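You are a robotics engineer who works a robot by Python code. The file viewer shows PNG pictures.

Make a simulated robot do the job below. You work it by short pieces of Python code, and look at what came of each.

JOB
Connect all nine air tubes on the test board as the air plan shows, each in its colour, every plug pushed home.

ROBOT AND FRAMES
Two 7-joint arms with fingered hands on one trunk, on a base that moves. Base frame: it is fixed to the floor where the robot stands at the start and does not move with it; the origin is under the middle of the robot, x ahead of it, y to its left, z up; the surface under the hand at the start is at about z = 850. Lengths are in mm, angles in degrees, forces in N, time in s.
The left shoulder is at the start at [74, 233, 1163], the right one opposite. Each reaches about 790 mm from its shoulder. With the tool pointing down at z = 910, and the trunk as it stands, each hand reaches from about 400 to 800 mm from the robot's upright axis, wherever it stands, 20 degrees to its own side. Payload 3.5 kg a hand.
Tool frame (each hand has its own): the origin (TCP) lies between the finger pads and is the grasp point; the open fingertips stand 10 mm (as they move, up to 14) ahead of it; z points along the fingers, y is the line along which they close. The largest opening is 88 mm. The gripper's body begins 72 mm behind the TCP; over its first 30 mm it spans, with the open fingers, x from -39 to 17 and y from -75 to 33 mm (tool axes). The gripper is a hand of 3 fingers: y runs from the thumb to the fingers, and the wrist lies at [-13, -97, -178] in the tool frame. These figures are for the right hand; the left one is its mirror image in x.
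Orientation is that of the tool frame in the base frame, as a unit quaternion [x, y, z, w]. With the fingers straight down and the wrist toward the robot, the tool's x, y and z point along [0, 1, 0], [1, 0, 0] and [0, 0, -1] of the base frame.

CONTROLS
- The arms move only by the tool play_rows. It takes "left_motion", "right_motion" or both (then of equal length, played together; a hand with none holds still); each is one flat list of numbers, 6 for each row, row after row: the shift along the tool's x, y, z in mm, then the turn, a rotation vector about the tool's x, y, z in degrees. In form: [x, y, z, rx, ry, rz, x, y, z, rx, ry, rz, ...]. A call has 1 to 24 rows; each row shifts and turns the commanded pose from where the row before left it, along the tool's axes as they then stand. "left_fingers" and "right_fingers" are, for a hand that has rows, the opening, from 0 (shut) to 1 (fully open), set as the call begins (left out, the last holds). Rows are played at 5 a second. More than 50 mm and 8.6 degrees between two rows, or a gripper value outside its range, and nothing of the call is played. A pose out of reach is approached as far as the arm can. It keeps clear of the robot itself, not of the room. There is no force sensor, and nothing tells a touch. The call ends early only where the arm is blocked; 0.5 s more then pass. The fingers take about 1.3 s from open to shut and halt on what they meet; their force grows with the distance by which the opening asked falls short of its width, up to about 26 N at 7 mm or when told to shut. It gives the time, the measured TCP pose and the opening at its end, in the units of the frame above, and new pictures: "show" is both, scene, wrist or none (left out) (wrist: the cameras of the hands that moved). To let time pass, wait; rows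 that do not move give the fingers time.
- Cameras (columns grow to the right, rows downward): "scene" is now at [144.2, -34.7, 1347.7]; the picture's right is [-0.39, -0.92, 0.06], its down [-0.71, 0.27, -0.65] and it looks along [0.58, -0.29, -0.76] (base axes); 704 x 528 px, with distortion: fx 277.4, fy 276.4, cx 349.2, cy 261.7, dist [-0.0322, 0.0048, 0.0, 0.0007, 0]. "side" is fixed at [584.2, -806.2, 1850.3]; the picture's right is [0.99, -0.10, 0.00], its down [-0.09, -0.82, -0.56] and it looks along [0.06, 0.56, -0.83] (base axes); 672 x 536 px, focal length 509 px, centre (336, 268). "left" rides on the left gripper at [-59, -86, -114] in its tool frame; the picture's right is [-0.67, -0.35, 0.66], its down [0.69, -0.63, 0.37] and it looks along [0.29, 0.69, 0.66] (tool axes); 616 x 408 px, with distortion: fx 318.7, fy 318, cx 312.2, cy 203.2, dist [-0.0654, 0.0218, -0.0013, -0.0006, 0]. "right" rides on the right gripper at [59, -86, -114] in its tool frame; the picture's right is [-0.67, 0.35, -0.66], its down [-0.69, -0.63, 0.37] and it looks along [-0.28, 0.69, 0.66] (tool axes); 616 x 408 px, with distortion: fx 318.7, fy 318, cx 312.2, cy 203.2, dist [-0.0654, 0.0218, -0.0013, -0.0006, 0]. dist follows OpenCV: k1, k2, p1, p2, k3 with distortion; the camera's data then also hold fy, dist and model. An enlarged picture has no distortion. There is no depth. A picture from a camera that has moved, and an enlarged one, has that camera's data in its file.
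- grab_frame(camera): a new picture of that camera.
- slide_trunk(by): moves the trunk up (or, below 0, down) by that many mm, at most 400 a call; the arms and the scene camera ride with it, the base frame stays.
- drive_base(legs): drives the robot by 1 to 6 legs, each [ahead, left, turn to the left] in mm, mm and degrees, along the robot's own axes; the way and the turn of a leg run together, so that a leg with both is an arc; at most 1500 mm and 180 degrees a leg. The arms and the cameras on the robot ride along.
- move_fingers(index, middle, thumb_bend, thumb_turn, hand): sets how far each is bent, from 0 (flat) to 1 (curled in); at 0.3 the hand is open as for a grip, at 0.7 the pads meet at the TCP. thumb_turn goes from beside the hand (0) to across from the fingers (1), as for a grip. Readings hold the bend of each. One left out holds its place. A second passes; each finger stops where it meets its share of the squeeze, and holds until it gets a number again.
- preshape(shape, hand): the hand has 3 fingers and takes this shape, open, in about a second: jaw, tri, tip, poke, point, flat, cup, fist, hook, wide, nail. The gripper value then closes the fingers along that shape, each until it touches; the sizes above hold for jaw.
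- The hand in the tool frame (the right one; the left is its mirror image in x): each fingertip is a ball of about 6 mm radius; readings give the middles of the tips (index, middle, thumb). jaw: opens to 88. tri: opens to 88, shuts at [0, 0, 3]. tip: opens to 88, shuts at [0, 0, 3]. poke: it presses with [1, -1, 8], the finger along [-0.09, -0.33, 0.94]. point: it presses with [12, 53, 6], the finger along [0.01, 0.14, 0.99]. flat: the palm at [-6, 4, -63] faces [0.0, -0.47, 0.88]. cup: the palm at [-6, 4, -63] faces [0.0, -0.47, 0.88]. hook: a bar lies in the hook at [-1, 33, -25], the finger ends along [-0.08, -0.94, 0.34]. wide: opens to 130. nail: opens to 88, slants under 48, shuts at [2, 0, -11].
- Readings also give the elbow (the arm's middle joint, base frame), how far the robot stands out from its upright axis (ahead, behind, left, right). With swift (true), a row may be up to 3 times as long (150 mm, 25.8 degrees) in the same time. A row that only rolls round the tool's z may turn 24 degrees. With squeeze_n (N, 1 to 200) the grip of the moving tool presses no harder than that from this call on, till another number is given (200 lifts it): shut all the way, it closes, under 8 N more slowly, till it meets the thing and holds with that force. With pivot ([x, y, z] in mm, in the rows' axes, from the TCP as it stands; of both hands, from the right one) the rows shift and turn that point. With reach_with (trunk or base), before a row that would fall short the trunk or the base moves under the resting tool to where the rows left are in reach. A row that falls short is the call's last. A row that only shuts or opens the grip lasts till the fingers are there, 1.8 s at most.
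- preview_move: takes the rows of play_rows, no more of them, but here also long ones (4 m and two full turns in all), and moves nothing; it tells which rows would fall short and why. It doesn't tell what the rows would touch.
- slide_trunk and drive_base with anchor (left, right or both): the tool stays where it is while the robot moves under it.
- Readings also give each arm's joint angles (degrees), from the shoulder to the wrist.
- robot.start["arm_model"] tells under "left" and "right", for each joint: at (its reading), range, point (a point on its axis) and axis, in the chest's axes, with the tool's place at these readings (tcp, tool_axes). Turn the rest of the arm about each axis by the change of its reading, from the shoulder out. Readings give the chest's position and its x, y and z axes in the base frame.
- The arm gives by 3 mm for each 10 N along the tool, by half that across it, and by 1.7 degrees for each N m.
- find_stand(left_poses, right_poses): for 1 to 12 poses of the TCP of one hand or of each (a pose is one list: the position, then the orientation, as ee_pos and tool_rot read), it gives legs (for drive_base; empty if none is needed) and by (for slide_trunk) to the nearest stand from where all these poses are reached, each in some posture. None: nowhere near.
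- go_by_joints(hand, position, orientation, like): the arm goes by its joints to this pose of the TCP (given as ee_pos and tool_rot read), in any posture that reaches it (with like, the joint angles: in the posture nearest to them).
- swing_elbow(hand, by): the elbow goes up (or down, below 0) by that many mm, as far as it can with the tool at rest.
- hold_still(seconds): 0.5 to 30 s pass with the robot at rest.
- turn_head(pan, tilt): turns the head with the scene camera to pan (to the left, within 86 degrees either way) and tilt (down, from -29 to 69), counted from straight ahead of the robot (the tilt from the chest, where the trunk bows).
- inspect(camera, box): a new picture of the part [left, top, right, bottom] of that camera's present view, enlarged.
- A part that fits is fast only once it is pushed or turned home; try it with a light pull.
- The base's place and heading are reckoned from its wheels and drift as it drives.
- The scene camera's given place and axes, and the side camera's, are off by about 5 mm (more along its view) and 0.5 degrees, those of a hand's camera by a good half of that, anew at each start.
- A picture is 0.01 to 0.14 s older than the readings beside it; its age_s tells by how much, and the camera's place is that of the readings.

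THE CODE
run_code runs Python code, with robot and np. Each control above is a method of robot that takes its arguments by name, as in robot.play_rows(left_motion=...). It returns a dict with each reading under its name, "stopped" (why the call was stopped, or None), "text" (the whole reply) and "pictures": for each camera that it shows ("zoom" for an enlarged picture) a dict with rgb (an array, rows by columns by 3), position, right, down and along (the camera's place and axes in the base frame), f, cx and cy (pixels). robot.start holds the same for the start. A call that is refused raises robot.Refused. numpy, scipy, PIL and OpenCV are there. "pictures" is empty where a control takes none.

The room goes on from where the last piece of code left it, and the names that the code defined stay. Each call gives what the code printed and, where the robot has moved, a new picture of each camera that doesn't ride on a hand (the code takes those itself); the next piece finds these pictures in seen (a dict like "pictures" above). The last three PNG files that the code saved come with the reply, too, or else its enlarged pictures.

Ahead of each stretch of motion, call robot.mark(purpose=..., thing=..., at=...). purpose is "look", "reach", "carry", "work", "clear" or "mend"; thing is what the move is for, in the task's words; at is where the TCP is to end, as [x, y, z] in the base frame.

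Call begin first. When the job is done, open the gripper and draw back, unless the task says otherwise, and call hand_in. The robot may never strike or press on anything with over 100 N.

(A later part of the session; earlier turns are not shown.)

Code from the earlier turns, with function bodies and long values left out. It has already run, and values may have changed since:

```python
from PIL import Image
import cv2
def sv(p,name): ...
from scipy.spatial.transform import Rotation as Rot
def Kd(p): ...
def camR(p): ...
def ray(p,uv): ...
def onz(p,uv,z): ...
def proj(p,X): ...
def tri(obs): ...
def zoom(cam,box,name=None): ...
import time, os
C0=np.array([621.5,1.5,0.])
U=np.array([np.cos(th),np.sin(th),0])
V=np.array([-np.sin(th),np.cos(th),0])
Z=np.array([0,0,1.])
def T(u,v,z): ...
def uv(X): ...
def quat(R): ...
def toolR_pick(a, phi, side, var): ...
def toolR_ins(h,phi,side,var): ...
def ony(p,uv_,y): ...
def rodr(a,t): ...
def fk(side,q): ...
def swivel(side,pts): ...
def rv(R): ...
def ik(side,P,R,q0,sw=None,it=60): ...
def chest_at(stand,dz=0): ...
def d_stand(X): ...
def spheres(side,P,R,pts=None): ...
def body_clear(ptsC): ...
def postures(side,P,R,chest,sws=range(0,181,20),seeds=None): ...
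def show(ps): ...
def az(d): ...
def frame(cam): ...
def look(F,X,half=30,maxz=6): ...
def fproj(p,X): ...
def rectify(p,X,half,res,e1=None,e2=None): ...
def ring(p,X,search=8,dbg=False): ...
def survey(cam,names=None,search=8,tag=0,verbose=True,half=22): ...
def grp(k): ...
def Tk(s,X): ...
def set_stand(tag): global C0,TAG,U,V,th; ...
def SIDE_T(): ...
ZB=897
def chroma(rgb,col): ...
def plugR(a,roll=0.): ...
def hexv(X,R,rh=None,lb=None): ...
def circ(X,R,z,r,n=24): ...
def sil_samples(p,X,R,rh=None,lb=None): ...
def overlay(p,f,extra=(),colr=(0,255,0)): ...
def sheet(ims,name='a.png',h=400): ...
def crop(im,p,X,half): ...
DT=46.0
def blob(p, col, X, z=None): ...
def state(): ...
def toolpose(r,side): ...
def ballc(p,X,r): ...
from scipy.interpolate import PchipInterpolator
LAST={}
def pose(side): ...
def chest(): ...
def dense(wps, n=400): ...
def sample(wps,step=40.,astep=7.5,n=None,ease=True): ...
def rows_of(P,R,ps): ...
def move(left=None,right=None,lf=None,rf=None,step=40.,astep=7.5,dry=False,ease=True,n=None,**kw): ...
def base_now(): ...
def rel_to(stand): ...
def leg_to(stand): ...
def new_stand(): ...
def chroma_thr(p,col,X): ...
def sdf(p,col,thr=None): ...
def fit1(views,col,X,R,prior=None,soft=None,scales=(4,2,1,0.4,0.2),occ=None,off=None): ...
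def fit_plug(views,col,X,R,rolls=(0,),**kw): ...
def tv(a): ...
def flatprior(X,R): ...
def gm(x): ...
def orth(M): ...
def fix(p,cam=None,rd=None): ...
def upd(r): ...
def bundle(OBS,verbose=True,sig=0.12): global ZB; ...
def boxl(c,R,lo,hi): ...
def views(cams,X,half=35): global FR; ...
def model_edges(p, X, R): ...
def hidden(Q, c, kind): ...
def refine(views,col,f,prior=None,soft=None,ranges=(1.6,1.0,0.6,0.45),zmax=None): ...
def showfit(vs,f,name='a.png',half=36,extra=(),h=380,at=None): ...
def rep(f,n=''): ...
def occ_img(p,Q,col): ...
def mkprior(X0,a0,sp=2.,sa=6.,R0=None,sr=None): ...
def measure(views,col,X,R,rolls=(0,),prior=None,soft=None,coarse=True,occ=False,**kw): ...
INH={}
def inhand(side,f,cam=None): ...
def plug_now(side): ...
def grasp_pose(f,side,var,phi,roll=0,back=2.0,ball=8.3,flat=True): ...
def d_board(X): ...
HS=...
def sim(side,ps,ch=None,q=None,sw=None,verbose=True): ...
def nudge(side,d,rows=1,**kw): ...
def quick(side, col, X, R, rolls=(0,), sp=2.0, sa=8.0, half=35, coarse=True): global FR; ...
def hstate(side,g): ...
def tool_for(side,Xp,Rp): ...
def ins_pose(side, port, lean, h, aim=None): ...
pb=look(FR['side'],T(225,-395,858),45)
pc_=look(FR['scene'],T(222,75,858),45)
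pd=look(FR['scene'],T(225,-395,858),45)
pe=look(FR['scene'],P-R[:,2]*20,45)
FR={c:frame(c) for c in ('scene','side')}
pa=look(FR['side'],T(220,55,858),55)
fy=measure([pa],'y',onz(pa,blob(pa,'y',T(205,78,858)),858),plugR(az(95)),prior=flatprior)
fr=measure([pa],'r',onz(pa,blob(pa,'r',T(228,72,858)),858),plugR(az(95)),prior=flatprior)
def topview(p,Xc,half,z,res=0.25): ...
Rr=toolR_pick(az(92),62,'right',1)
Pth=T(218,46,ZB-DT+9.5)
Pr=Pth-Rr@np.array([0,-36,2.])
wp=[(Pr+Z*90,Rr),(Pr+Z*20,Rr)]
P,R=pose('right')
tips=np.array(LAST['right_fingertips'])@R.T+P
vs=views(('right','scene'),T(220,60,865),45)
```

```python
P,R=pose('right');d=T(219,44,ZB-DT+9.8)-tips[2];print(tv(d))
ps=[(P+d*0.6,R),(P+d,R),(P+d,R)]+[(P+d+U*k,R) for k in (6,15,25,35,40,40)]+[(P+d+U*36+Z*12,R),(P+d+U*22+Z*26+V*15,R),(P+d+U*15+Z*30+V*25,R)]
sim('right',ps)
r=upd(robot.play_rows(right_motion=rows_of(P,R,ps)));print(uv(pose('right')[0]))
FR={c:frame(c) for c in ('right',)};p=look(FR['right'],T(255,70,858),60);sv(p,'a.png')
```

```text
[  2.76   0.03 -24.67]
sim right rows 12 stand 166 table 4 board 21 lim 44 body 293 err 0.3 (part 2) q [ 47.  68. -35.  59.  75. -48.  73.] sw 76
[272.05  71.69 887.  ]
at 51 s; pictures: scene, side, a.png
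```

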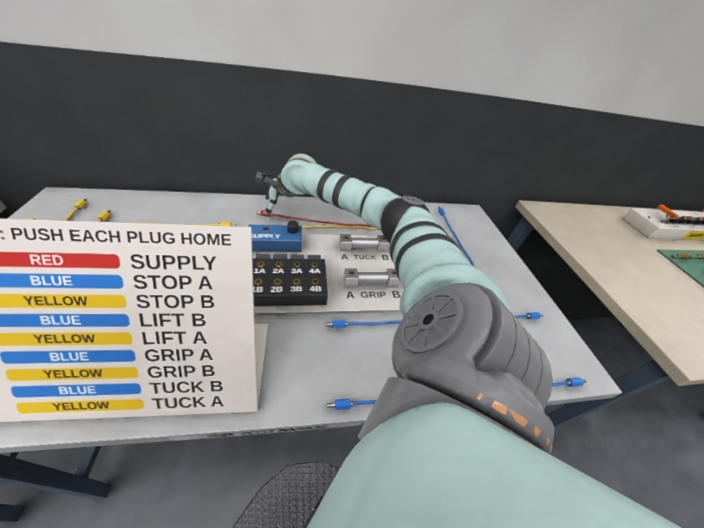

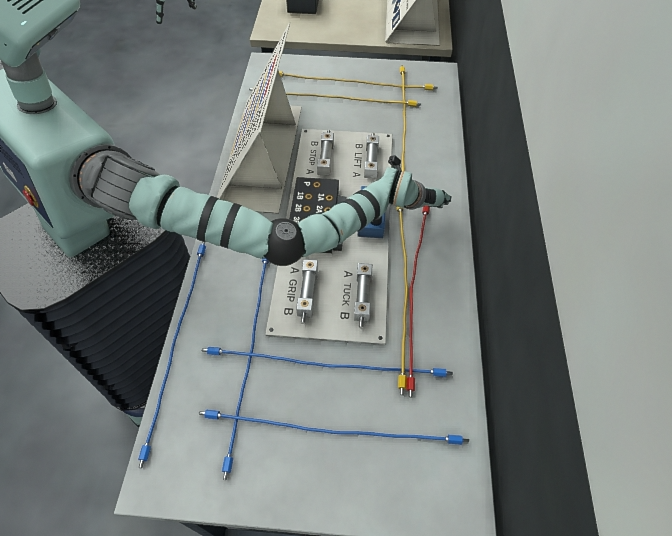

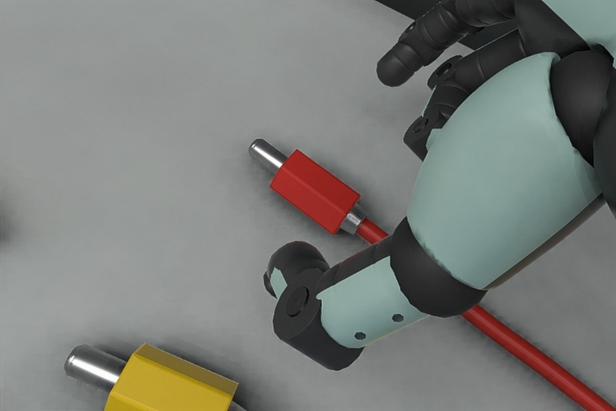

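```python
X=onz(p,blob(p,'r',T(275,75,858)),858);f=measure([p],'r',X,plugR(az(78)),prior=flatprior);rep(f)
Rg=toolR_pick(f['a']*[1,1,0],62,'right',1);Pg=f['X']-f['a']*2-Rg@np.array([1,0,-8.])+Z*1
r=move(right=[(Pg+Z*22,Rg)],rf=0.31,n=3)
print({k:LAST[k] for k in ('time_s','right_grip_width','right_bend','right_fingertips')})
P,R=pose('right');tips=np.array(LAST['right_fingertips'])@R.T+P;print([uv(t) for t in tips])
vs=views(('right','scene'),P,40)
sheet([crop(overlay(p,None,[ballc(p,t,5.7) for t in tips]),p,P,40) for p in vs],'a.png',520)
```

```text
[272.44  77.32 858.24] a [0.151, 0.988, 0.001] tip [276.67 105.   858.26] inl 0.76 n 29 sc 6.2 sd [0.65 0.48 1.26] [2.47 1.59 2.02] off [[0.0, 0.0]]
right at [272.2   78.22 874.4 ] miss [-0.36  0.1   0.69] 0.21 deg grip 30.1 q [ 47  66 -38  64  62 -53  97] elbow [ -40. -206. 1064.]
{'time_s': 51.8, 'right_grip_width': 30.1, 'right_bend': [0.68, 0.93, 0.45, 1.0], 'right_fingertips': [[0.9, 19.7, -10.4], [-6.4, -2.9, -40.1], [0.8, -22.4, -11.3]]}
[array([291.06,  71.17, 883.98]), array([265.64,  54.34, 906.72]), array([249.37,  77.02, 884.75])]
at 52 s; pictures: scene, side, a.png
```

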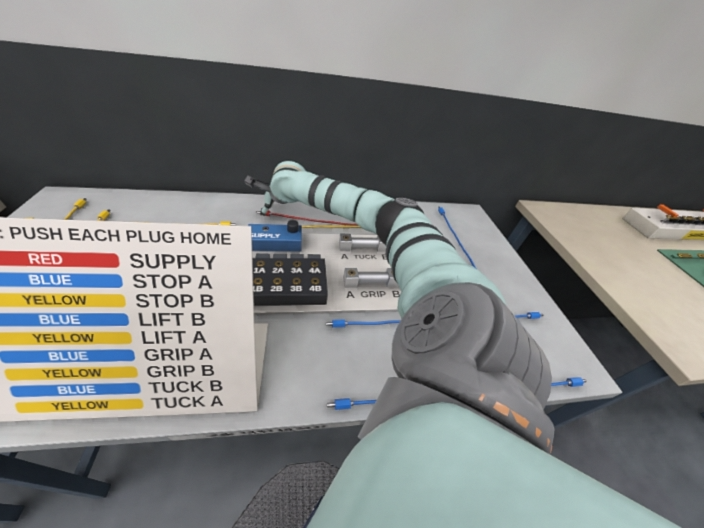

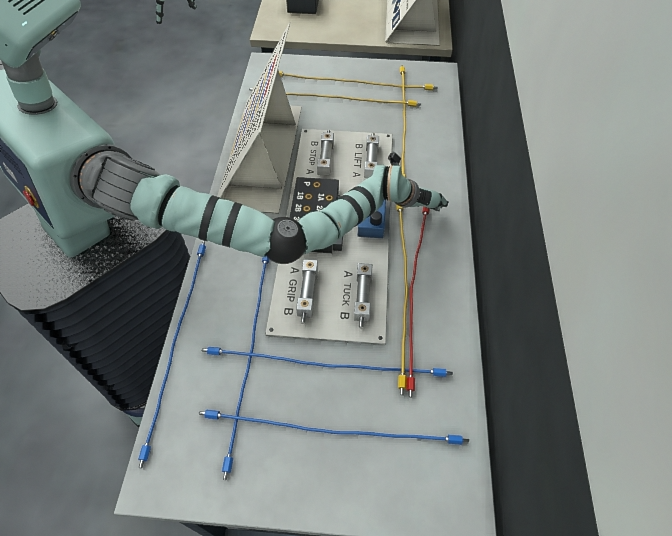

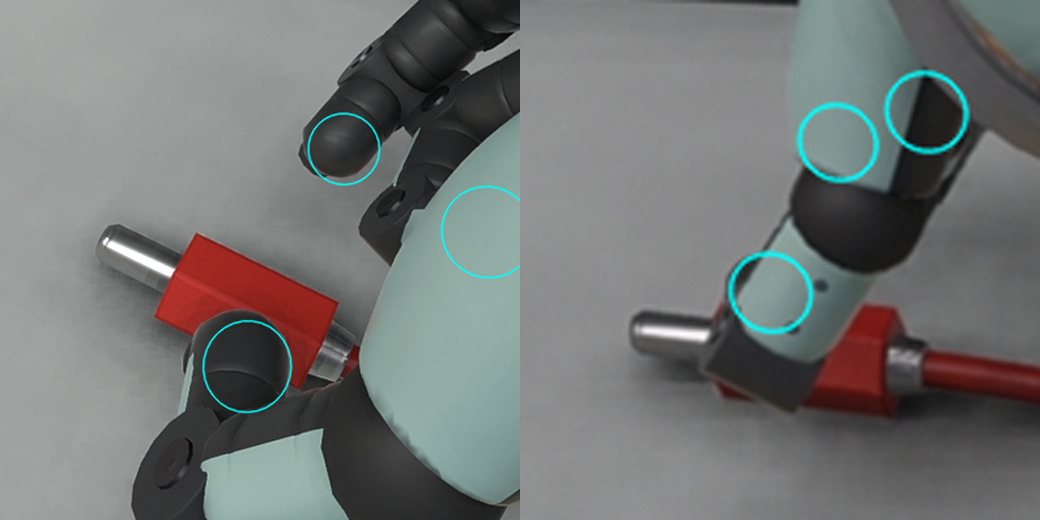

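```python
g=measure(vs[:1],'r',f['X'],f['R'],prior=flatprior,occ=True);rep(g)
P,R=FR['right']['tool'];M=(np.array(LAST['right_fingertips'][0])+LAST['right_fingertips'][2])/2
d=g['X']-g['a']*2+Z*0.2-(P+R@M)
nudge('right',d,3)
p0_,g0=quick('right','r',g['X'],g['R']);hstate('right',g0)
r=upd(robot.play_rows(right_motion=[0]*6,right_fingers=0.0,squeeze_n=5));print(LAST['time_s'],LAST['right_grip_width'],LAST['right_fingertips'])
p1,g1=quick('right','r',g0['X'],g0['R'],rolls=(0,15,-15));hstate('right',g1)
nudge('right',Z*16,2)
p2,g2=quick('right','r',*plug_now('right'),rolls=(0,15,-15));hstate('right',g2)
sheet([crop(overlay(p,g_),p,g_['X'],34) for p,g_ in ((p0_,g0),(p1,g1),(p2,g2))],'a.png',420)
```

```text
[272.97  76.87 858.06] a [0.155, 0.988, -0.004] tip [277.3  104.53 857.94] inl 0.87 n 23 sc 8.5 sd [0.69 0.52 1.29] [2.43 1.71 1.93] off [[0.0, 0.0]]
t 52.9 asked [  2.46   0.81 -26.09] went [  1.55   0.99 -25.5 ] at [273.75  79.21 848.9 ] grip 27.4 [[0.4, 18.8, -11.3], [2.2, -19.7, -12.0]]
  centre [ 4.98 -1.74 -8.24] phi 60.5 yaw 0.2 off-flat -29 tips in plug [[-20.5, 1.0, -5.4], [18.0, 1.4, -4.3]] inl 0.91 n 33
54.5 12.9 [[2.6, 11.3, -11.2], [-6.3, -2.8, -44.1], [2.4, -15.2, -11.5]]
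  centre [ 5.12 -1.89 -7.75] phi 61.1 yaw -1.0 off-flat 28 tips in plug [[-13.0, 2.4, -4.1], [13.4, 1.4, -4.0]] inl 0.86 n 28
t 55.4 asked [ 0.  0. 16.] went [ 0.17  0.74 14.1 ] at [273.89  80.15 863.2 ] grip 12.4 [[2.6, 11.3, -11.2], [2.1, -13.9, -11.6]]
  centre [ 4.22 -1.27 -6.25] phi 67.0 yaw -0.8 off-flat -25 tips in plug [[-12.8, 2.9, -3.6], [12.3, 5.2, -3.9]] inl 0.86 n 28
at 55 s; pictures: scene, side, a.png
```

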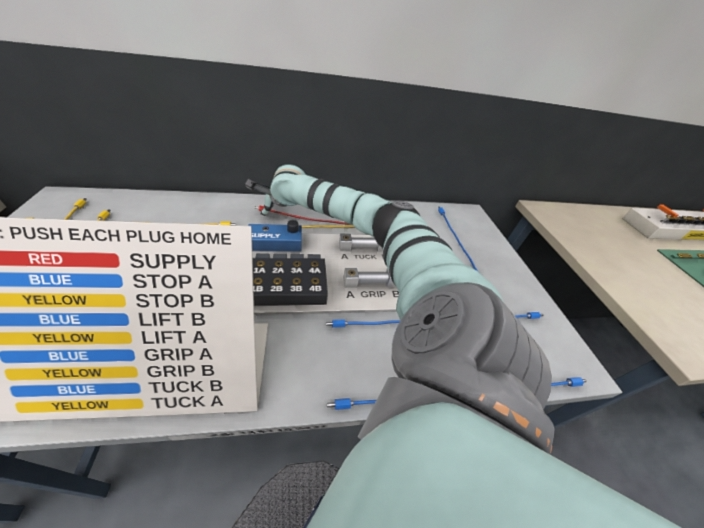

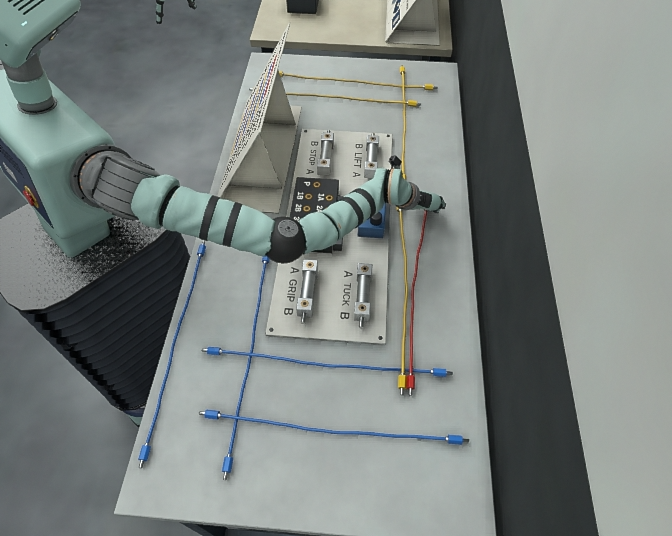

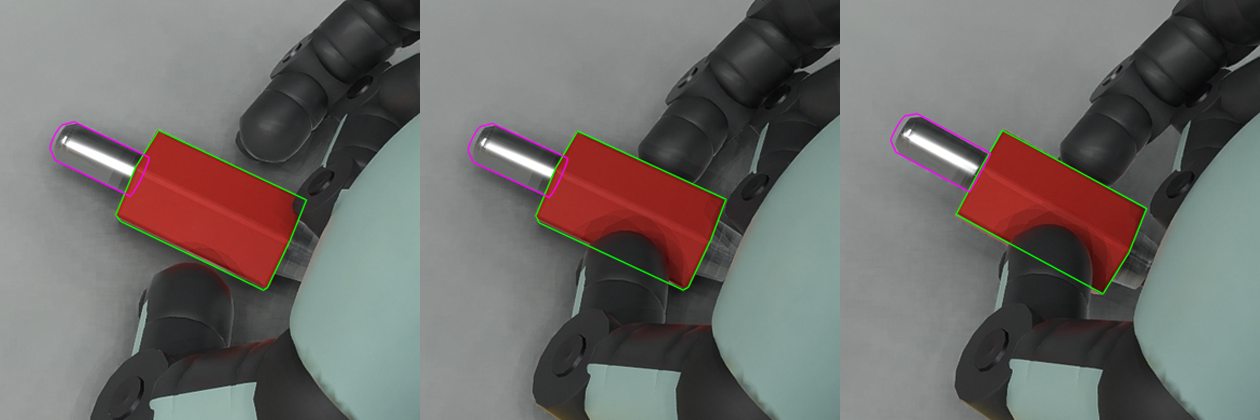

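```python
out=[]
for k in range(2):
    r=upd(robot.hold_still(seconds=2.5));print(LAST['time_s'],LAST['right_grip_width'],LAST['right_fingertips'],LAST['right_bend'])
    p3,g3=quick('right','r',*plug_now('right'),rolls=(0,15,-15),sa=15);hstate('right',g3);out.append((p3,g3))
P,R=pose('right');FR['scene']=frame('scene');ps_=look(FR['scene'],P,40)
sheet([crop(overlay(p,g_),p,g_['X'],34) for p,g_ in out+[(ps_,g3)]],'a.png',420)
```

```text
57.9 12.4 [[2.6, 11.3, -11.2], [-6.9, -3.1, -44.7], [2.1, -13.9, -11.6]] [0.73, 0.97, 0.5, 1.0]
  centre [ 4.14 -1.16 -6.09] phi 67.1 yaw -1.0 off-flat -25 tips in plug [[-12.7, 3.1, -3.6], [12.4, 5.3, -3.8]] inl 0.86 n 28
60.4 11.4 [[3.8, 9.3, -10.6], [-6.9, -3.1, -44.7], [1.9, -14.2, -10.4]] [0.74, 0.97, 0.5, 1.0]
  centre [ 3.98 -1.91 -5.16] phi 66.5 yaw -0.2 off-flat 26 tips in plug [[-11.0, 5.3, -2.4], [12.4, 3.5, -3.9]] inl 0.83 n 30
at 60 s; pictures: scene, side, a.png
```

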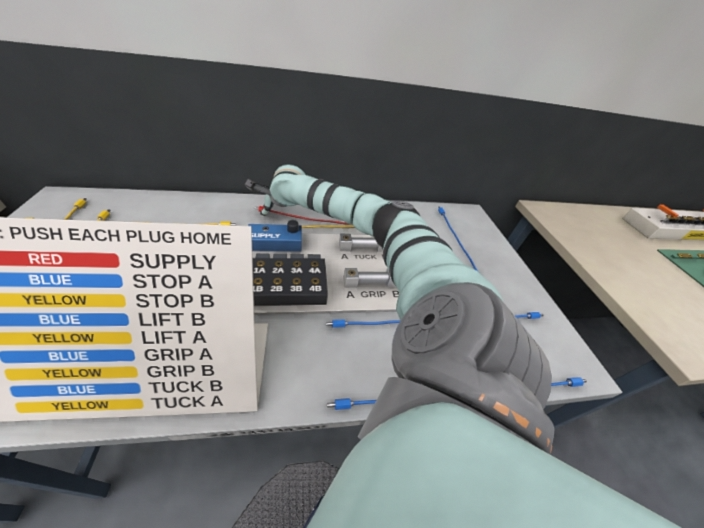

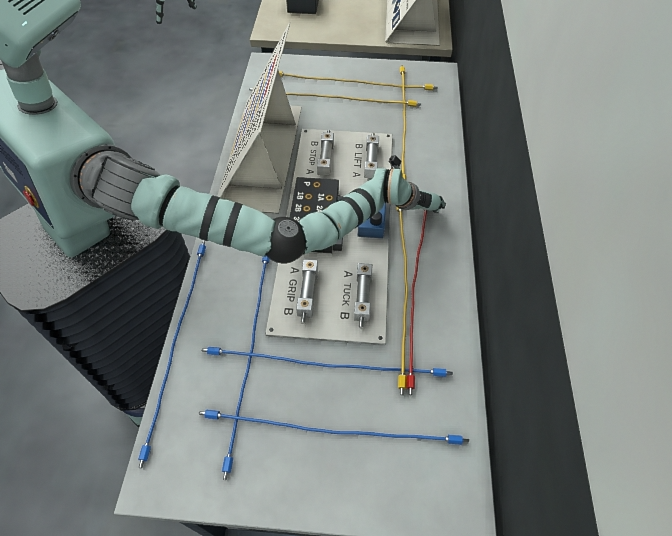

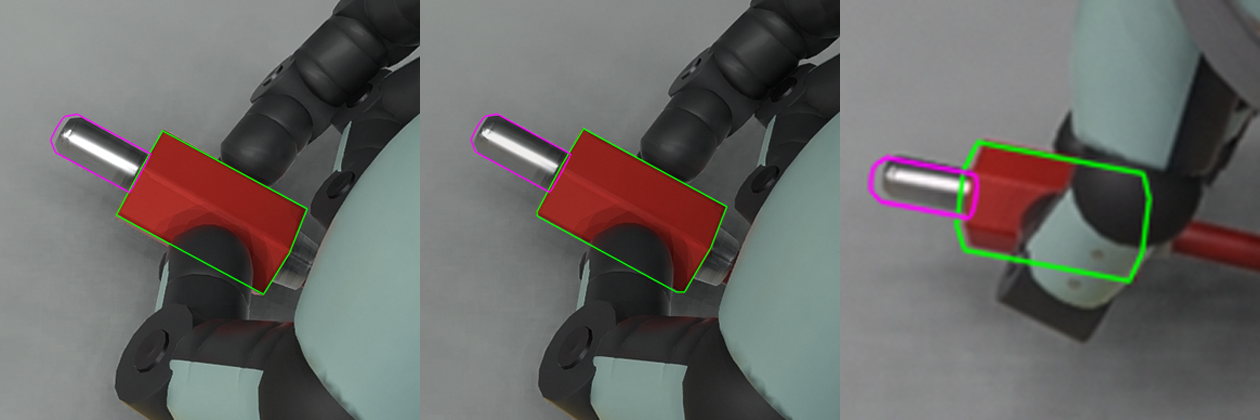

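```python
src=r'''
def spheres(side,P,R,pts=None):
    h=HS.copy()
    if side=='left':h[:,0]*=-1
    out=[np.c_[h[:,:3]@R.T+P,h[:,3]]]
    if pts is not None:
        for a,b,r0,r1 in ((pts[5],pts[3],46,52),(pts[3],pts[1],55,60)):
            t=np.linspace(0,1,8)[:,None];out.append(np.c_[a+(b-a)*t,r0+(r1-r0)*t])
    return np.vstack(out)
HS=np.array([[63,-97,-125,20],[30,-80,-130,10],[-13,-64,-134,41],[-13,-82,-158,44],[-10,-38,-105,26],[-8,-12,-88,22],[-5,10,-72,20],[8,25,-52,10],[-14,25,-50,10],[3,36,-28,8],[-14,22,-22,8],[-9,3,-27,8],[8,-45,-70,15],[3,-38,-38,9],[2,-32,-10,9],[1,27,-14,8]],float)
def nail_pose(X,a,side,phi=62,back=2.):
    R=toolR_pick(a,phi,side,1);return X-a*back-R@np.array([1 if side=='right' else -1,-1.3,-11.]),R
def hand_clear(side,P,R):
    S=spheres(side,P,R);db=d_board(S[:,:3])-S[:,3];return 'board %.0f (part %d) stand %.0f'%(db.min(),db.argmin(),(d_stand(S[:,:3])-S[:,3]).min())
'''
exec(src);open('lib_mv.py','a').write(src)
for port,leans in (('P',(190,200,210,220)),('SUP',(200,213,225))):
    for ln in leans:
        P_,R_=ins_pose('right',port,ln,-15);print(port,ln,hand_clear('right',P_,R_),end='');show(postures('right',P_,R_,chest(),sws=[80]));print()
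for u,v,a in ((-180,-190,200),(-180,-190,240),(-180,-190,270),(-180,-100,230)):
    P_,R_=nail_pose(T(u,v,858),az(a),'right');print('pick',u,v,a,hand_clear('right',P_,R_));show(postures('right',P_,R_,chest(),sws=[60,100]))
```

```text
P 190 board 8 (part 14) stand 20  sw 80 [ 20  69 -37 133   7 -70  27] lim 11 stand 18 tab 97 body 183 [ -78. -296. 1026.]
  sw 80 [ 20  69 -37 133 149  70 169] lim 3 stand 18 tab 97 body 183 [ -78. -296. 1026.]

P 200 board 8 (part 14) stand 31  sw 80 [ 12  71 -28 131   5 -50  14] lim 13 stand 31 tab 97 body 202 [ -91. -323. 1030.]
  sw 80 [ 12  71 -28 131 159  50 168] lim 4 stand 31 tab 97 body 202 [ -91. -323. 1030.]

P 210 board -4 (part 0) stand 37  sw 80 [  6  72 -20 128  10 -31  -2] lim 16 stand 37 tab 97 body 226 [-100. -341. 1034.]

P 220 board -14 (part 0) stand 44  sw 80 [  3  72 -15 123  36 -16 -38] lim 21 stand 44 tab 97 body 249 [-105. -350. 1038.]
  sw 80 [   3   72  -15  123 -152   16  134] lim 12 stand 44 tab 97 body 249 [-105. -350. 1038.]

SUP 200 board -8 (part 0) stand 181  sw 80 [  9  73 -13 103  34 -16 -28] lim 41 stand 176 tab 101 body 309 [ -91. -334. 1047.]
  sw 80 [   9   73  -13  103 -155   16  144] lim 9 stand 176 tab 101 body 309 [ -91. -334. 1047.]

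SUP 213 board -1 (part 13) stand 198  sw 80 [   9   74  -11   96  125  -17 -122] lim 39 stand 198 tab 101 body 318 [ -90. -335. 1050.]
  sw 80 [  9  74 -11  95 -64  17  50] lim 49 stand 198 tab 101 body 318 [ -90. -335. 1050.]

SUP 225 board -0 (part 13) stand 207  sw 80 [  13   74  -13   86  154  -36 -144] lim 10 stand 207 tab 101 body 317 [ -83. -324. 1053.]
  sw 80 [ 13  74 -13  86 -45  36  18] lim 58 stand 207 tab 101 body 317 [ -83. -324. 1053.]

pick -180 -190 200 board 57 (part 4) stand 189
  sw 60 [ -32   44   32  125  144 -122   -6] lim 19 stand 189 tab 78 body 243 [-275. -438.  983.]
  sw 60 [ -32   44   32  125 -120  122   90] lim 19 stand 189 tab 78 body 243 [-275. -438.  983.]
  sw 100 [-53  75  25 123 143 -76 -40] lim 13 stand 189 tab 103 body 293 [-201. -459. 1135.]
  sw 100 [-53  75  25 123 -80  76  97] lim 13 stand 189 tab 103 body 293 [-201. -459. 1135.]
pick -180 -190 240 board 54 (part 13) stand 176
  sw 60 [ -18   52   17  124 -148  157   48] lim 7 stand 176 tab 70 body 255 [-203. -400.  975.]
  sw 100 [-26  86   3 124 146 -98 -45] lim 18 stand 176 tab 103 body 275 [-128. -404. 1126.]
  sw 100 [-26  86   3 124 -94  98  75] lim 20 stand 176 tab 103 body 275 [-128. -403. 1126.]
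pick -180 -190 270 board 48 (part 2) stand 119
  sw 100 [   1   89  -24  130  143 -112  -47] lim 14 stand 111 tab 103 body 235 [ -90. -359. 1119.]
  sw 100 [   1   89  -24  130 -110  112   60] lim 14 stand 111 tab 103 body 236 [ -90. -359. 1119.]
pick -180 -100 230 board 26 (part 2) stand 97
  sw 60 [  -4   56    4  122  148 -129   -2] lim 16 stand 97 tab 65 body 251 [-155. -356.  970.]
  sw 60 [  -4   56    4  122 -124  129   85] lim 22 stand 97 tab 65 body 251 [-155. -356.  970.]
  sw 100 [  7  89 -27 122 145 -82 -38] lim 19 stand 97 tab 103 body 269 [ -84. -349. 1120.]
  sw 100 [  7  89 -27 122 -82  83  95] lim 22 stand 97 tab 103 body 269 [ -84. -349. 1120.]
at 60 s; pictures: none, as the robot has not moved
```

```python
P,R=pose('right')
Pi,Ri=ins_pose('right','P',200,25)
robot.mark(purpose='carry',thing='red tube',at=[float(x) for x in Pi-Z*40])
r=move(right=[(T(284,82,990),R)],step=20)
print(LAST['time_s'],LAST['right_fingertips'])
p3,g3=quick('right','r',*plug_now('right'),rolls=(0,15,-15),sa=15);hstate('right',g3);showfit([p3],g3)
```

```text
right at [283.8   81.52 989.7 ] miss [-0.28 -0.43 -0.3 ] 0.00 deg grip 11.1 q [ 56  72 -33  65  73 -68  93] elbow [ -28. -203. 1110.]
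62.4 [[3.8, 9.3, -10.6], [-6.9, -3.1, -44.7], [2.4, -14.2, -11.7]]
  centre [ 4.99 -2.98 -6.71] phi 76.4 yaw 1.9 off-flat -26 tips in plug [[-12.5, 3.0, -1.7], [10.9, 4.6, -4.1]] inl 0.85 n 26
at 62 s; pictures: scene, side, a.png
```

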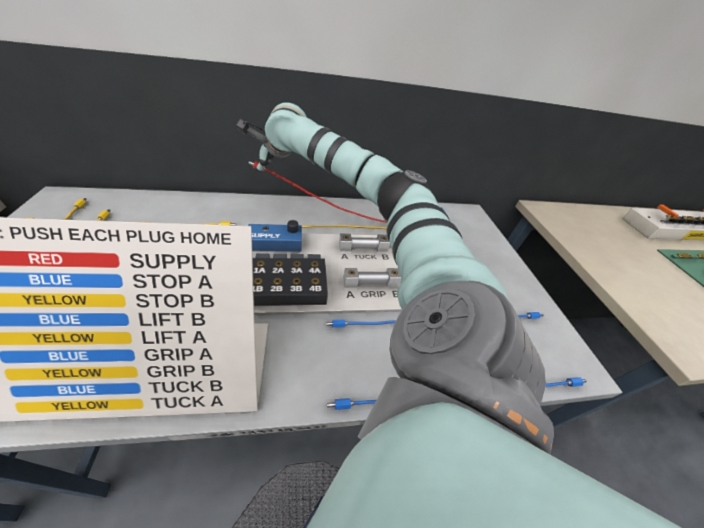

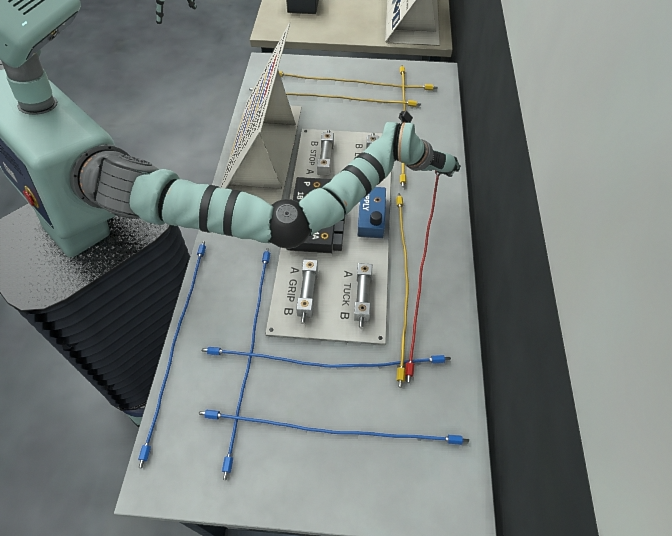

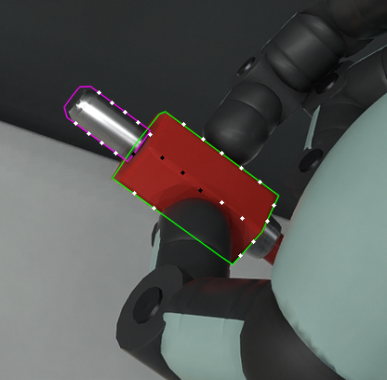

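```python
P,R=pose('right');M=np.array([2.5,-2,-11.])
def pitch(P,R,deg,up=0):
    R2=R@rodr(np.array([0,1.,0]),np.radians(deg));return P+R@M-R2@M+Z*up,R2
P2,R2=pitch(P,R,32,45);print(tv(R2@INH['right'][1][:,2]))
sim('right',sample([(P,R),(P2,R2)]))
r=move(right=[(P2,R2)],step=15,astep=6)
p3,g3=quick('right','r',*plug_now('right'),rolls=(0,15,-15),sa=20);hstate('right',g3)
r=upd(robot.play_rows(right_motion=[0]*6,right_fingers=0.0,squeeze_n=14));print(LAST['time_s'],LAST['right_grip_width'],LAST['right_fingertips'],LAST['right_bend'])
p4,g4=quick('right','r',*plug_now('right'),rolls=(0,15,-15),sa=20);hstate('right',g4)
sheet([crop(overlay(p,g_),p,g_['X'],34) for p,g_ in ((p3,g3),(p4,g4))],'a.png',420)
```

```text
[0.13 0.67 0.73]
sim right rows 6 stand 173 table 145 board 125 lim 63 body 305 err 0.0 (part 14) q [ 40.  75. -21.  72.  70. -35.  97.] sw 71
right at [ 284.3    86.08 1037.  ] miss [-0.4  -0.62 -0.95] 0.41 deg grip 10.7 q [ 40  77 -22  73  70 -35 100] elbow [ -42. -259. 1098.]
  centre [ 5.46 -3.43 -7.17] phi 74.8 yaw 1.0 off-flat -27 tips in plug [[-12.8, 2.7, -2.3], [10.6, 3.8, -4.3]] inl 0.89 n 28
64.9 10.1 [[3.1, 8.4, -9.8], [-7.1, -3.0, -46.7], [3.1, -14.2, -11.4]] [0.74, 0.99, 0.5, 1.0]
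  centre [ 5.19 -3.23 -6.93] phi 74.2 yaw 3.0 off-flat -27 tips in plug [[-11.7, 2.4, -2.2], [10.8, 3.6, -3.8]] inl 0.94 n 32
at 65 s; pictures: scene, side, a.png
```

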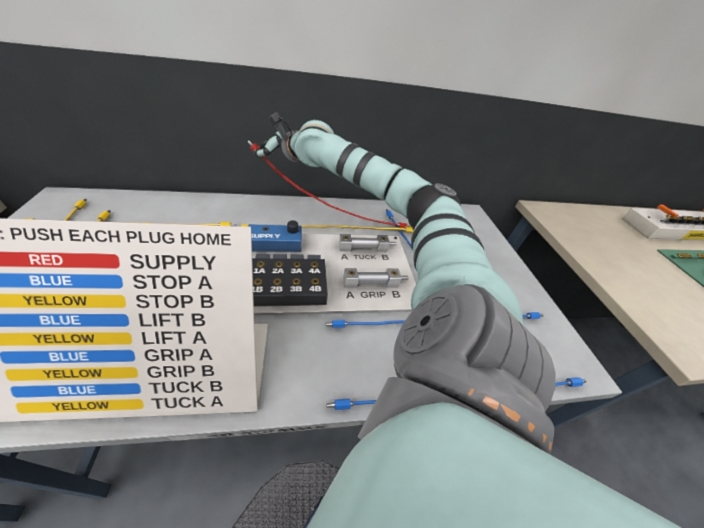

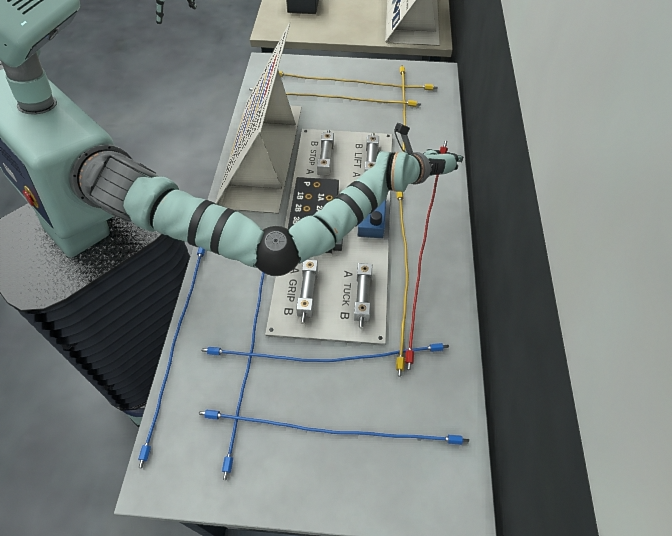

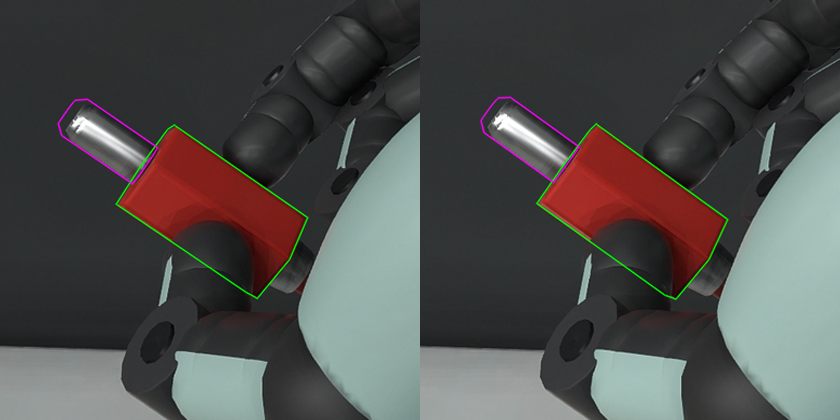

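```python
P,R=pose('right')
P2,R2=pitch(P,R,52,135);P2=P2-U*6;print(tv(R2@INH['right'][1][:,2]))
sim('right',sample([(P,R),(P2,R2)]))
r=move(right=[(P2,R2)],step=20,astep=7,rf=0.0,squeeze_n=5)
print(LAST['time_s'],LAST['right_grip_width'],LAST['right_fingertips'],LAST['right_bend'])
p3,g3=quick('right','r',*plug_now('right'),rolls=(0,15,-15),sa=20);hstate('right',g3);showfit([p3],g3)
```

```text
[ 0.04 -0.12  0.99]
sim right rows 8 stand 182 table 113 board 77 lim 64 body 287 err 0.0 (part 24) q [ 35.  57.   6.  73.  49.  -4. 107.] sw 42
right at [ 279.04   89.91 1183.1 ] miss [0.56 0.66 1.93] 0.56 deg grip 8.0 q [ 35  57   7  74  51  -5 106] elbow [ -61. -224. 1018.]
67.8 8.0 [[3.1, 8.4, -9.8], [-6.7, -3.1, -46.2], [2.4, -13.4, -11.3]] [0.74, 0.98, 0.5, 1.0]
  centre [ 4.4  -2.68 -5.28] phi 69.9 yaw -4.3 off-flat -23 tips in plug [[-11.1, 3.0, -3.6], [10.6, 5.7, -3.1]] inl 0.92 n 25
at 68 s; pictures: scene, side, a.png
```

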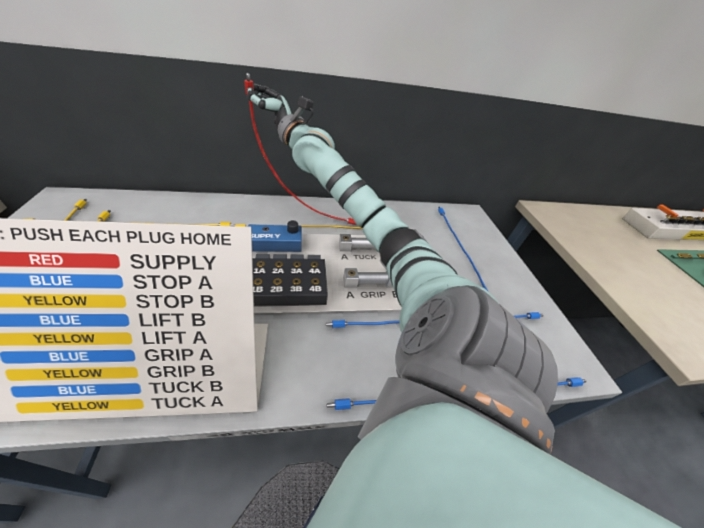

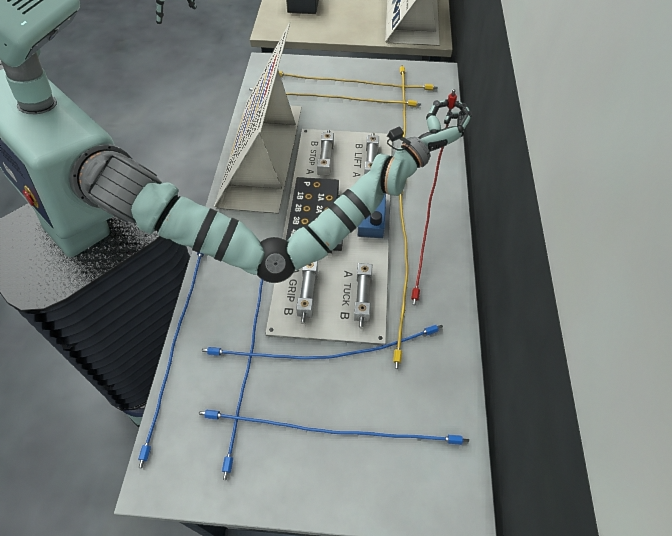

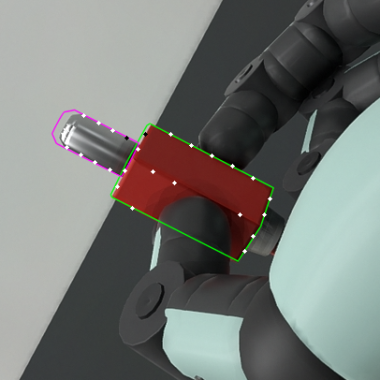

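```python
src=r'''
from scipy.optimize import minimize
NS=24;TL=440.;SEG=np.r_[19.,np.full(NS,TL/NS),31.,15.]   # from the held plug's centre: half body+collar, tube, far plug, its spigot
ROD=dict(l3=0.0015e9,mp=40.,mu=0.6)   # EI/w (mm^3), plug weight in mm of tube
def ground(x):
    q=x-C0;u=q@U;v=q@V;h=np.full(len(x),ZB-DT)
    for (u0,v0,u1,v1,z) in [(-84,-322,180,356,-38),(47,-80,68,80,-12),(-64,-86,47,124,0),(103,-30,166,103,4)]+[(uu-15,a,uu+15,b,-2) for uu in (0,125) for a,b in ((-262,-129),(169,302))]+[(130,-20,158,8,23)]:
        d=np.maximum(np.maximum(u0-u,u-u1),np.maximum(v0-v,v-v1));h=np.maximum(h,ZB+z-np.clip(d,0,None)*3)
    return h
def rod_solve(X0,a0,t,xprev=None,end=None,it=250):
    # X0,a0: held plug; t: tangents (NS+1,3); end: (X,a) of the other plug if held or plugged
    n=NS+1;EI=ROD['l3'];h=TL/NS;wt=np.r_[0,h/2,np.full(NS-1,h),h/2+ROD['mp']*0.45,ROD['mp']*0.55,0.01];rad=np.r_[0,np.full(NS,3.),7.5,7.5,3.5];kb=EI/np.r_[h/2,np.full(NS-1,h),h/2];kc=60.
    def nodes(tt): return X0+np.vstack([np.zeros(3),np.cumsum(np.vstack([-a0,tt,tt[-1]])*SEG[:,None],0)])
    Nf=np.zeros(NS+4)
    for outer in range(2):
        x=nodes(t);gz=ground(x)+rad
        if xprev is not None: Nf=kc*np.clip(ground(xprev)+rad-xprev[:,2],0,3) if outer==0 else 0.5*(Nf+kc*np.clip(gz-x[:,2],0,3))
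        def E(y):
            y=y.reshape(n,3);nn=np.linalg.norm(y,axis=1)[:,None];tt=y/nn;x=nodes(tt);al=np.vstack([-a0,tt]);d=np.diff(al,axis=0)
            e=0.5*(kb*(d*d).sum(1)).sum()+wt@x[:,2];gx=np.zeros_like(x);gx[:,2]+=wt;gt=kb[:,None]*d;gt[:-1]-=(kb[:,None]*d)[1:]
            pen=np.clip(gz-x[:,2],0,None);pen[:2]=0;e+=0.5*kc*(pen**2).sum();gx[:,2]-=kc*pen
            if xprev is not None:
                dx=(x-xprev)[:,:2];s=np.sqrt((dx*dx).sum(1)+1);e+=ROD['mu']*(Nf*s).sum();gx[:,:2]+=ROD['mu']*(Nf/s)[:,None]*dx
            if end is not None:
                dx=x[-3]+tt[-1]*18-end[0];e+=50*dx@dx;gx[-3]+=100*dx;gt[-1]+=1800*dx;da=tt[-1]-end[1];e+=0.5*kb[0]*10*da@da;gt[-1]+=kb[0]*10*da
            c=np.cumsum(gx[::-1],0)[::-1][1:]*SEG[:,None];gt+=c[1:-1];gt[-1]+=c[-1]
            g=(gt-tt*(gt*tt).sum(1)[:,None])/nn
            return e/1e5,g.ravel()/1e5
        s=minimize(E,t.ravel(),jac=True,method='L-BFGS-B',options=dict(maxiter=it,ftol=1e-13,gtol=1e-7));t=s.x.reshape(n,3);t=t/np.linalg.norm(t,axis=1)[:,None]
    return t,nodes(t)
def rod_init(pts):
    pts=np.array(pts,float);s=np.r_[0,np.cumsum(np.linalg.norm(np.diff(pts,axis=0),axis=1))];f=PchipInterpolator(s/s[-1],pts);t=f(np.linspace(0.04,0.98,NS+1),1);return t/np.linalg.norm(t,axis=1)[:,None]
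def drawrod(p,xs,im=None,c=(0,255,0)):
    im=np.ascontiguousarray(np.asarray(p['rgb'])).copy() if im is None else im
    for x in xs:
        for q in fproj(p,x): cv2.circle(im,(int(q[0]),int(q[1])),2,c,-1)
    return im
'''
exec(src);open('lib_rod.py','w').write(src)
FR={c:frame(c) for c in ('scene','side')}
ps_=look(FR['side'],T(245,-200,858),50);fR=measure([ps_],'r',onz(ps_,blob(ps_,'r',T(245,-200,860)),860),plugR(az(-95)),prior=lambda X,R:flatprior(X,R)*[.3,.3,.3]);rep(fR)
X0,R0=plug_now('right');a0=R0[:,2]
pz=look(FR['scene'],T(265,-30,1000),210);im=None
for l3,c in ((0.0005e9,(0,255,0)),(0.002e9,(255,255,0)),(0.008e9,(0,255,255))):
    ROD['l3']=l3;t=rod_init([X0,X0-Z*200,fR['X']]);t,x=rod_solve(X0,a0,t,end=(fR['X'],fR['a']),it=600);im=drawrod(pz,[x],im,c)
Image.fromarray(im).save('a.png')
```

```text
[ 244.59 -178.8   856.5 ] a [-0.136, -0.988, -0.069] tip [ 240.78 -206.47  854.56] inl 0.64 n 44 sc 4.4 sd [0.77 1.75 3.18] [1.62 0.57 1.81] off [[0.0, 0.0]]
at 68 s; pictures: a.png
```

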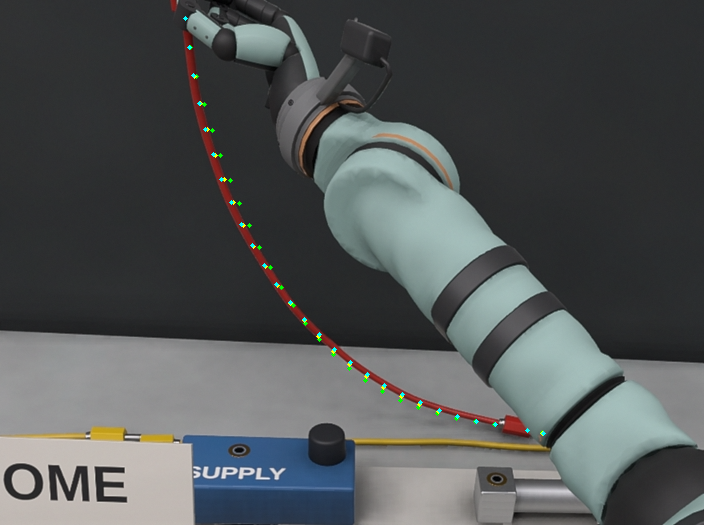

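```python
t0=time.time()
Xs=T(274,78,858.5);a_s=(Xs-T(231,-394,858.5));a_s/=np.linalg.norm(a_s)
for l3 in (1e5,4e5,1.5e6,6e6):
  for mp in (40,200,800):
    ROD.update(l3=l3,mp=mp,mu=0.8);t=np.tile(-a_s,(NS+1,1));t,x=rod_solve(Xs,a_s,t)
    for k in np.linspace(0.1,1,10):
        a=a_s*(1-k)+a0*k;a/=np.linalg.norm(a);t,x=rod_solve(Xs+(X0-Xs)*k,a,t,x,it=150)
    print('%.0e'%l3,mp,uv(x[-3]+t[-1]*18).round(),'tilt %.0f'%np.degrees(np.arcsin(t[-1][2])),'mid',uv(x[13]).round(),'%.0f'%(time.time()-t0))
ROD.update(l3=2e6);t=rod_init([X0,X0-Z*200,fR['X']]);t,x=rod_solve(X0,a0,t,end=(fR['X'],fR['a']),it=600);print('seen mid',uv(x[13]).round())
pq=look(FR['scene'],fR['X'],45);sheet([crop(np.asarray(pq['rgb']),pq,fR['X'],45),crop(np.asarray(ps_['rgb']),ps_,fR['X'],45)],'a.png',350)
```

```text
1e+05 40 [ 252. -170.  857.] tilt 3 mid [272.  23. 956.] 0
1e+05 200 [ 249. -207.  856.] tilt -2 mid [269.  -9. 969.] 1
1e+05 800 [ 247. -231.  854.] tilt -4 mid [265. -40. 986.] 1
4e+05 40 [ 252. -176.  857.] tilt 1 mid [273.  22. 957.] 1
4e+05 200 [ 250. -204.  856.] tilt -4 mid [270.  -5. 968.] 1
4e+05 800 [ 248. -226.  854.] tilt -6 mid [267. -33. 983.] 2
2e+06 40 [ 252. -187.  858.] tilt -6 mid [274.  16. 961.] 2
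2e+06 200 [ 251. -204.  858.] tilt -9 mid [272.  -1. 968.] 2
2e+06 800 [ 249. -216.  854.] tilt -9 mid [270. -18. 976.] 2
6e+06 40 [ 255. -204.  860.] tilt -15 mid [276.   3. 968.] 2
6e+06 200 [ 253. -209.  860.] tilt -16 mid [275.  -3. 971.] 3
6e+06 800 [ 252. -209.  855.] tilt -15 mid [274.  -6. 971.] 3
seen mid [273.  23. 958.]
at 68 s; pictures: a.png
```

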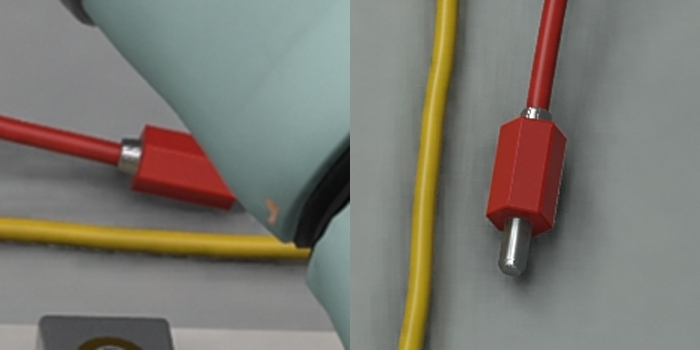

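```python
ROD.update(l3=1.5e6,mp=60,mu=0.6)
def rod_path(side,ps,t,x,every=1,end=None,verbose=3):
    c,Rh=INH[side];out=[]
    for i,(P,R) in enumerate(ps):
        if i%every and i<len(ps)-1: continue
        X=P+R@c;a=R@Rh[:,2];t,x=rod_solve(X,a,t,x,end=end,it=400);out.append(x)
        if verbose and (i%verbose==0 or i==len(ps)-1):
            S=spheres(side,P,R);d=(np.linalg.norm(x[3:,None]-S[None,:,:3],axis=2)-S[:,3]-3).min();m=ROD['l3']*np.cross(-a,t[0])/(TL/NS/2)
            print(i,uv(X).round(),'free',uv(x[-3]+t[-1]*18).round(),'az %.0f tilt %.0f'%(np.degrees(np.arctan2(t[-1]@V,t[-1]@U)),np.degrees(np.arcsin(t[-1][2]))),'top %.0f hand %.0f'%(x[:,2].max(),d),'torque phi %.0f all %.0f'%((m@R[:,1])*(1 if side=='right' else -1)/1e3,np.linalg.norm(m)/1e3))
    return t,x,out
t=rod_init([X0,X0-Z*200,fR['X']]);t,x=rod_solve(X0,a0,t,end=(fR['X'],fR['a']),it=600);tR,xR=t,x
P,R=pose('right');Pi,Ri=ins_pose('right','P',200,45)
Pm,Rm_=ins_pose('right','P',235,45)
def slerp(R0,R1,k): return R0@Rot.from_rotvec(rv(R0.T@R1)*k).as_matrix()
print(np.degrees(rv(R.T@Rm_)))
wp=[(T(268,70,1150),slerp(R,Rm_,0.5)),(T(215,60,1085),Rm_),(T(70,90,1010),slerp(Rm_,Ri,0.7)),(Pi,Ri)]
ps=sample([(P,R)]+wp,35,9);sim('right',ps);t,x,out=rod_path('right',ps,tR,xR)
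```

```text
[  60.81  -42.97 -160.27]
sim right rows 29 stand 26 table 78 board 44 lim 0 body 191 err 403.2 (part 0) q [  85.   92. -110.  138.  135.   68. -150.] sw 117
0 [ 275.   83. 1184.] free [ 245. -177.  857.] az -99 tilt -3 top 1184 hand 27 torque phi -5 all 6
3 [ 274.   76. 1178.] free [ 246. -176.  857.] az -107 tilt -1 top 1178 hand 28 torque phi 0 all 13
6 [ 271.   70. 1168.] free [ 247. -176.  857.] az -116 tilt -2 top 1168 hand 29 torque phi 3 all 21
9 [ 265.   65. 1153.] free [ 249. -176.  857.] az -124 tilt -5 top 1153 hand 29 torque phi 4 all 30
12 [ 258.   63. 1137.] free [ 250. -177.  858.] az -128 tilt -9 top 1147 hand 29 torque phi 0 all 36
15 [ 250.   61. 1124.] free [ 251. -177.  861.] az -130 tilt -16 top 1150 hand 28 torque phi -3 all 41
18 [ 237.   58. 1107.] free [ 251. -177.  863.] az -129 tilt -23 top 1152 hand 28 torque phi -6 all 42
21 [ 186.   57. 1066.] free [ 248. -175.  861.] az -120 tilt -19 top 1126 hand 30 torque phi 8 all 39
24 [  95.   78. 1022.] free [ 242. -173.  857.] az -94 tilt -7 top 1082 hand 32 torque phi 22 all 38
27 [  5.  99. 977.] free [ 237. -175.  857.] az -67 tilt -2 top 1040 hand 32 torque phi 22 all 36
28 [-10. 102. 970.] free [ 236. -176.  857.] az -58 tilt -1 top 1033 hand 32 torque phi 19 all 36
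at 68 s; pictures: none, as the robot has not moved
```

```python
src=r'''
def ikw(side,P,R,q0,sw=None,ch=None):
    pc,Rc=ch or chest();q,e=ik(side,Rc.T@(P-pc),Rc.T@R,q0,sw,80)
    if e>1: print('ik miss %.1f'%e)
    return q
def fkw(side,q,ch=None):
    pc,Rc=ch or chest();P,R,_,_=fk(side,q);return Rc@P+pc,Rc@R
def jpath(side,qs,goal=None,n=14,ch=None,start=None):
    # tool poses along a smooth joint path; ends are blended onto the true start and goal
    qs=np.array(qs,float);s=np.r_[0,np.cumsum(np.linalg.norm(np.diff(qs,axis=0)*[1.5,1.5,1,1.5,.6,.6,.6],axis=1))];f=PchipInterpolator(s/s[-1],qs)
    P0,R0=start or pose(side);A=fkw(side,qs[0],ch);B=fkw(side,qs[-1],ch);G=goal or B;out=[]
    for k in np.linspace(0,1,n+1)[1:]:
        P,R=fkw(side,f(k),ch);out.append((P+(1-k)*(P0-A[0])+k*(G[0]-B[0]),Rot.from_rotvec((1-k)*rv(R0@A[1].T)+k*rv(G[1]@B[1].T)).as_matrix()@R))
    return out
'''
exec(src);open('lib_mv.py','a').write(src)
q0=np.array(LAST['right_joint angles']);qP=ikw('right',Pi,Ri,[12,71,-28,131,5,-50,14],75);print(qP)
for h1 in (1250,1300):
    qa=np.array([50,70,-5,70,40,-20,50.]);qa=ikw('right',T(290,75,h1),fkw('right',qa)[1],qa,55)
    qb=np.array([35,75,-15,85,25,-30,0.]);Pb,Rb=fkw('right',qb);qb=ikw('right',T(235,70,1120),Rb,qb,70);print(qa,qb)
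    wp=jpath('right',[q0,qa,qb,qP],(Pi,Ri));ps=sample([(P,R)]+wp,35,9);sim('right',ps);t,x,out=rod_path('right',ps,tR,xR)
```

```text
[ 10.15  69.98 -17.91 136.31  11.32 -54.47  11.73]
[ 43.68  75.43  -3.94  77.73  34.01 -22.12  63.82] [ 30.22  77.74  -8.97 100.24  28.19 -44.35   7.37]
sim right rows 29 stand 26 table 78 board 43 lim 6 body 191 err 0.0 (part 0) q [ 33.  89. -49. 138.  -0. -59.  43.] sw 99
0 [ 275.   86. 1193.] free [ 245. -177.  857.] az -99 tilt -6 top 1193 hand 27 torque phi -6 all 6
3 [ 274.   92. 1230.] free [ 251. -161.  862.] az -104 tilt -18 top 1230 hand 28 torque phi 1 all 11
6 [ 277.   86. 1251.] free [ 256. -154.  867.] az -111 tilt -31 top 1251 hand 30 torque phi 7 all 21
9 [ 285.   77. 1250.] free [ 259. -154.  870.] az -119 tilt -39 top 1250 hand 31 torque phi 12 all 29
12 [ 286.   71. 1221.] free [ 263. -156.  869.] az -128 tilt -38 top 1229 hand 31 torque phi 16 all 34
15 [ 277.   66. 1185.] free [ 264. -160.  869.] az -136 tilt -39 top 1210 hand 31 torque phi 18 all 37
18 [ 252.   65. 1142.] free [ 263. -161.  869.] az -136 tilt -42 top 1189 hand 32 torque phi 18 all 37
21 [ 185.   81. 1072.] free [ 260. -154.  862.] az -117 tilt -20 top 1132 hand 33 torque phi 30 all 38
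24 [ 102.   95. 1012.] free [ 254. -153.  857.] az -94 tilt -5 top 1075 hand 33 torque phi 33 all 37
27 [  7. 102. 973.] free [ 250. -155.  857.] az -68 tilt -1 top 1037 hand 33 torque phi 27 all 36
28 [-10. 102. 970.] free [ 249. -156.  857.] az -60 tilt -4 top 1036 hand 32 torque phi 22 all 33
[ 52.73  78.96  -9.08  74.41  44.95 -25.19  57.25] [ 30.22  77.74  -8.97 100.24  28.19 -44.35   7.37]
sim right rows 29 stand 26 table 78 board 43 lim 6 body 191 err 0.1 (part 0) q [ 38.  90. -55. 138.  -2. -60.  46.] sw 101
0 [ 273.   90. 1199.] free [ 246. -172.  858.] az -98 tilt -9 top 1199 hand 27 torque phi -6 all 7
3 [ 265.  104. 1265.] free [ 258. -116.  867.] az -102 tilt -30 top 1265 hand 29 torque phi 2 all 12
6 [ 267.   98. 1300.] free [272. -82. 875.] az -109 tilt -53 top 1300 hand 30 torque phi 9 all 22
9 [ 283.   78. 1302.] free [286. -69. 880.] az -126 tilt -70 top 1302 hand 31 torque phi 14 all 32
12 [ 291.   68. 1262.] free [291. -75. 877.] az -173 tilt -68 top 1270 hand 31 torque phi 16 all 33
15 [ 282.   66. 1207.] free [293. -82. 875.] az 156 tilt -62 top 1233 hand 31 torque phi 16 all 34
18 [ 254.   66. 1145.] free [265. -85. 872.] az 28 tilt -50 top 1193 hand 28 torque phi -6 all 35
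21 [ 184.   79. 1074.] free [254. -75. 859.] az -6 tilt -14 top 1127 hand 13 torque phi -26 all 40
24 [ 101.   94. 1014.] free [254. -76. 856.] az -2 tilt -2 top 1072 hand 25 torque phi -21 all 38
27 [  7. 102. 974.] free [255. -77. 856.] az 1 tilt 0 top 1038 hand 28 torque phi -5 all 35
28 [-10. 102. 970.] free [255. -77. 856.] az -0 tilt 1 top 1034 hand 29 torque phi -2 all 35
at 68 s; pictures: none, as the robot has not moved
```

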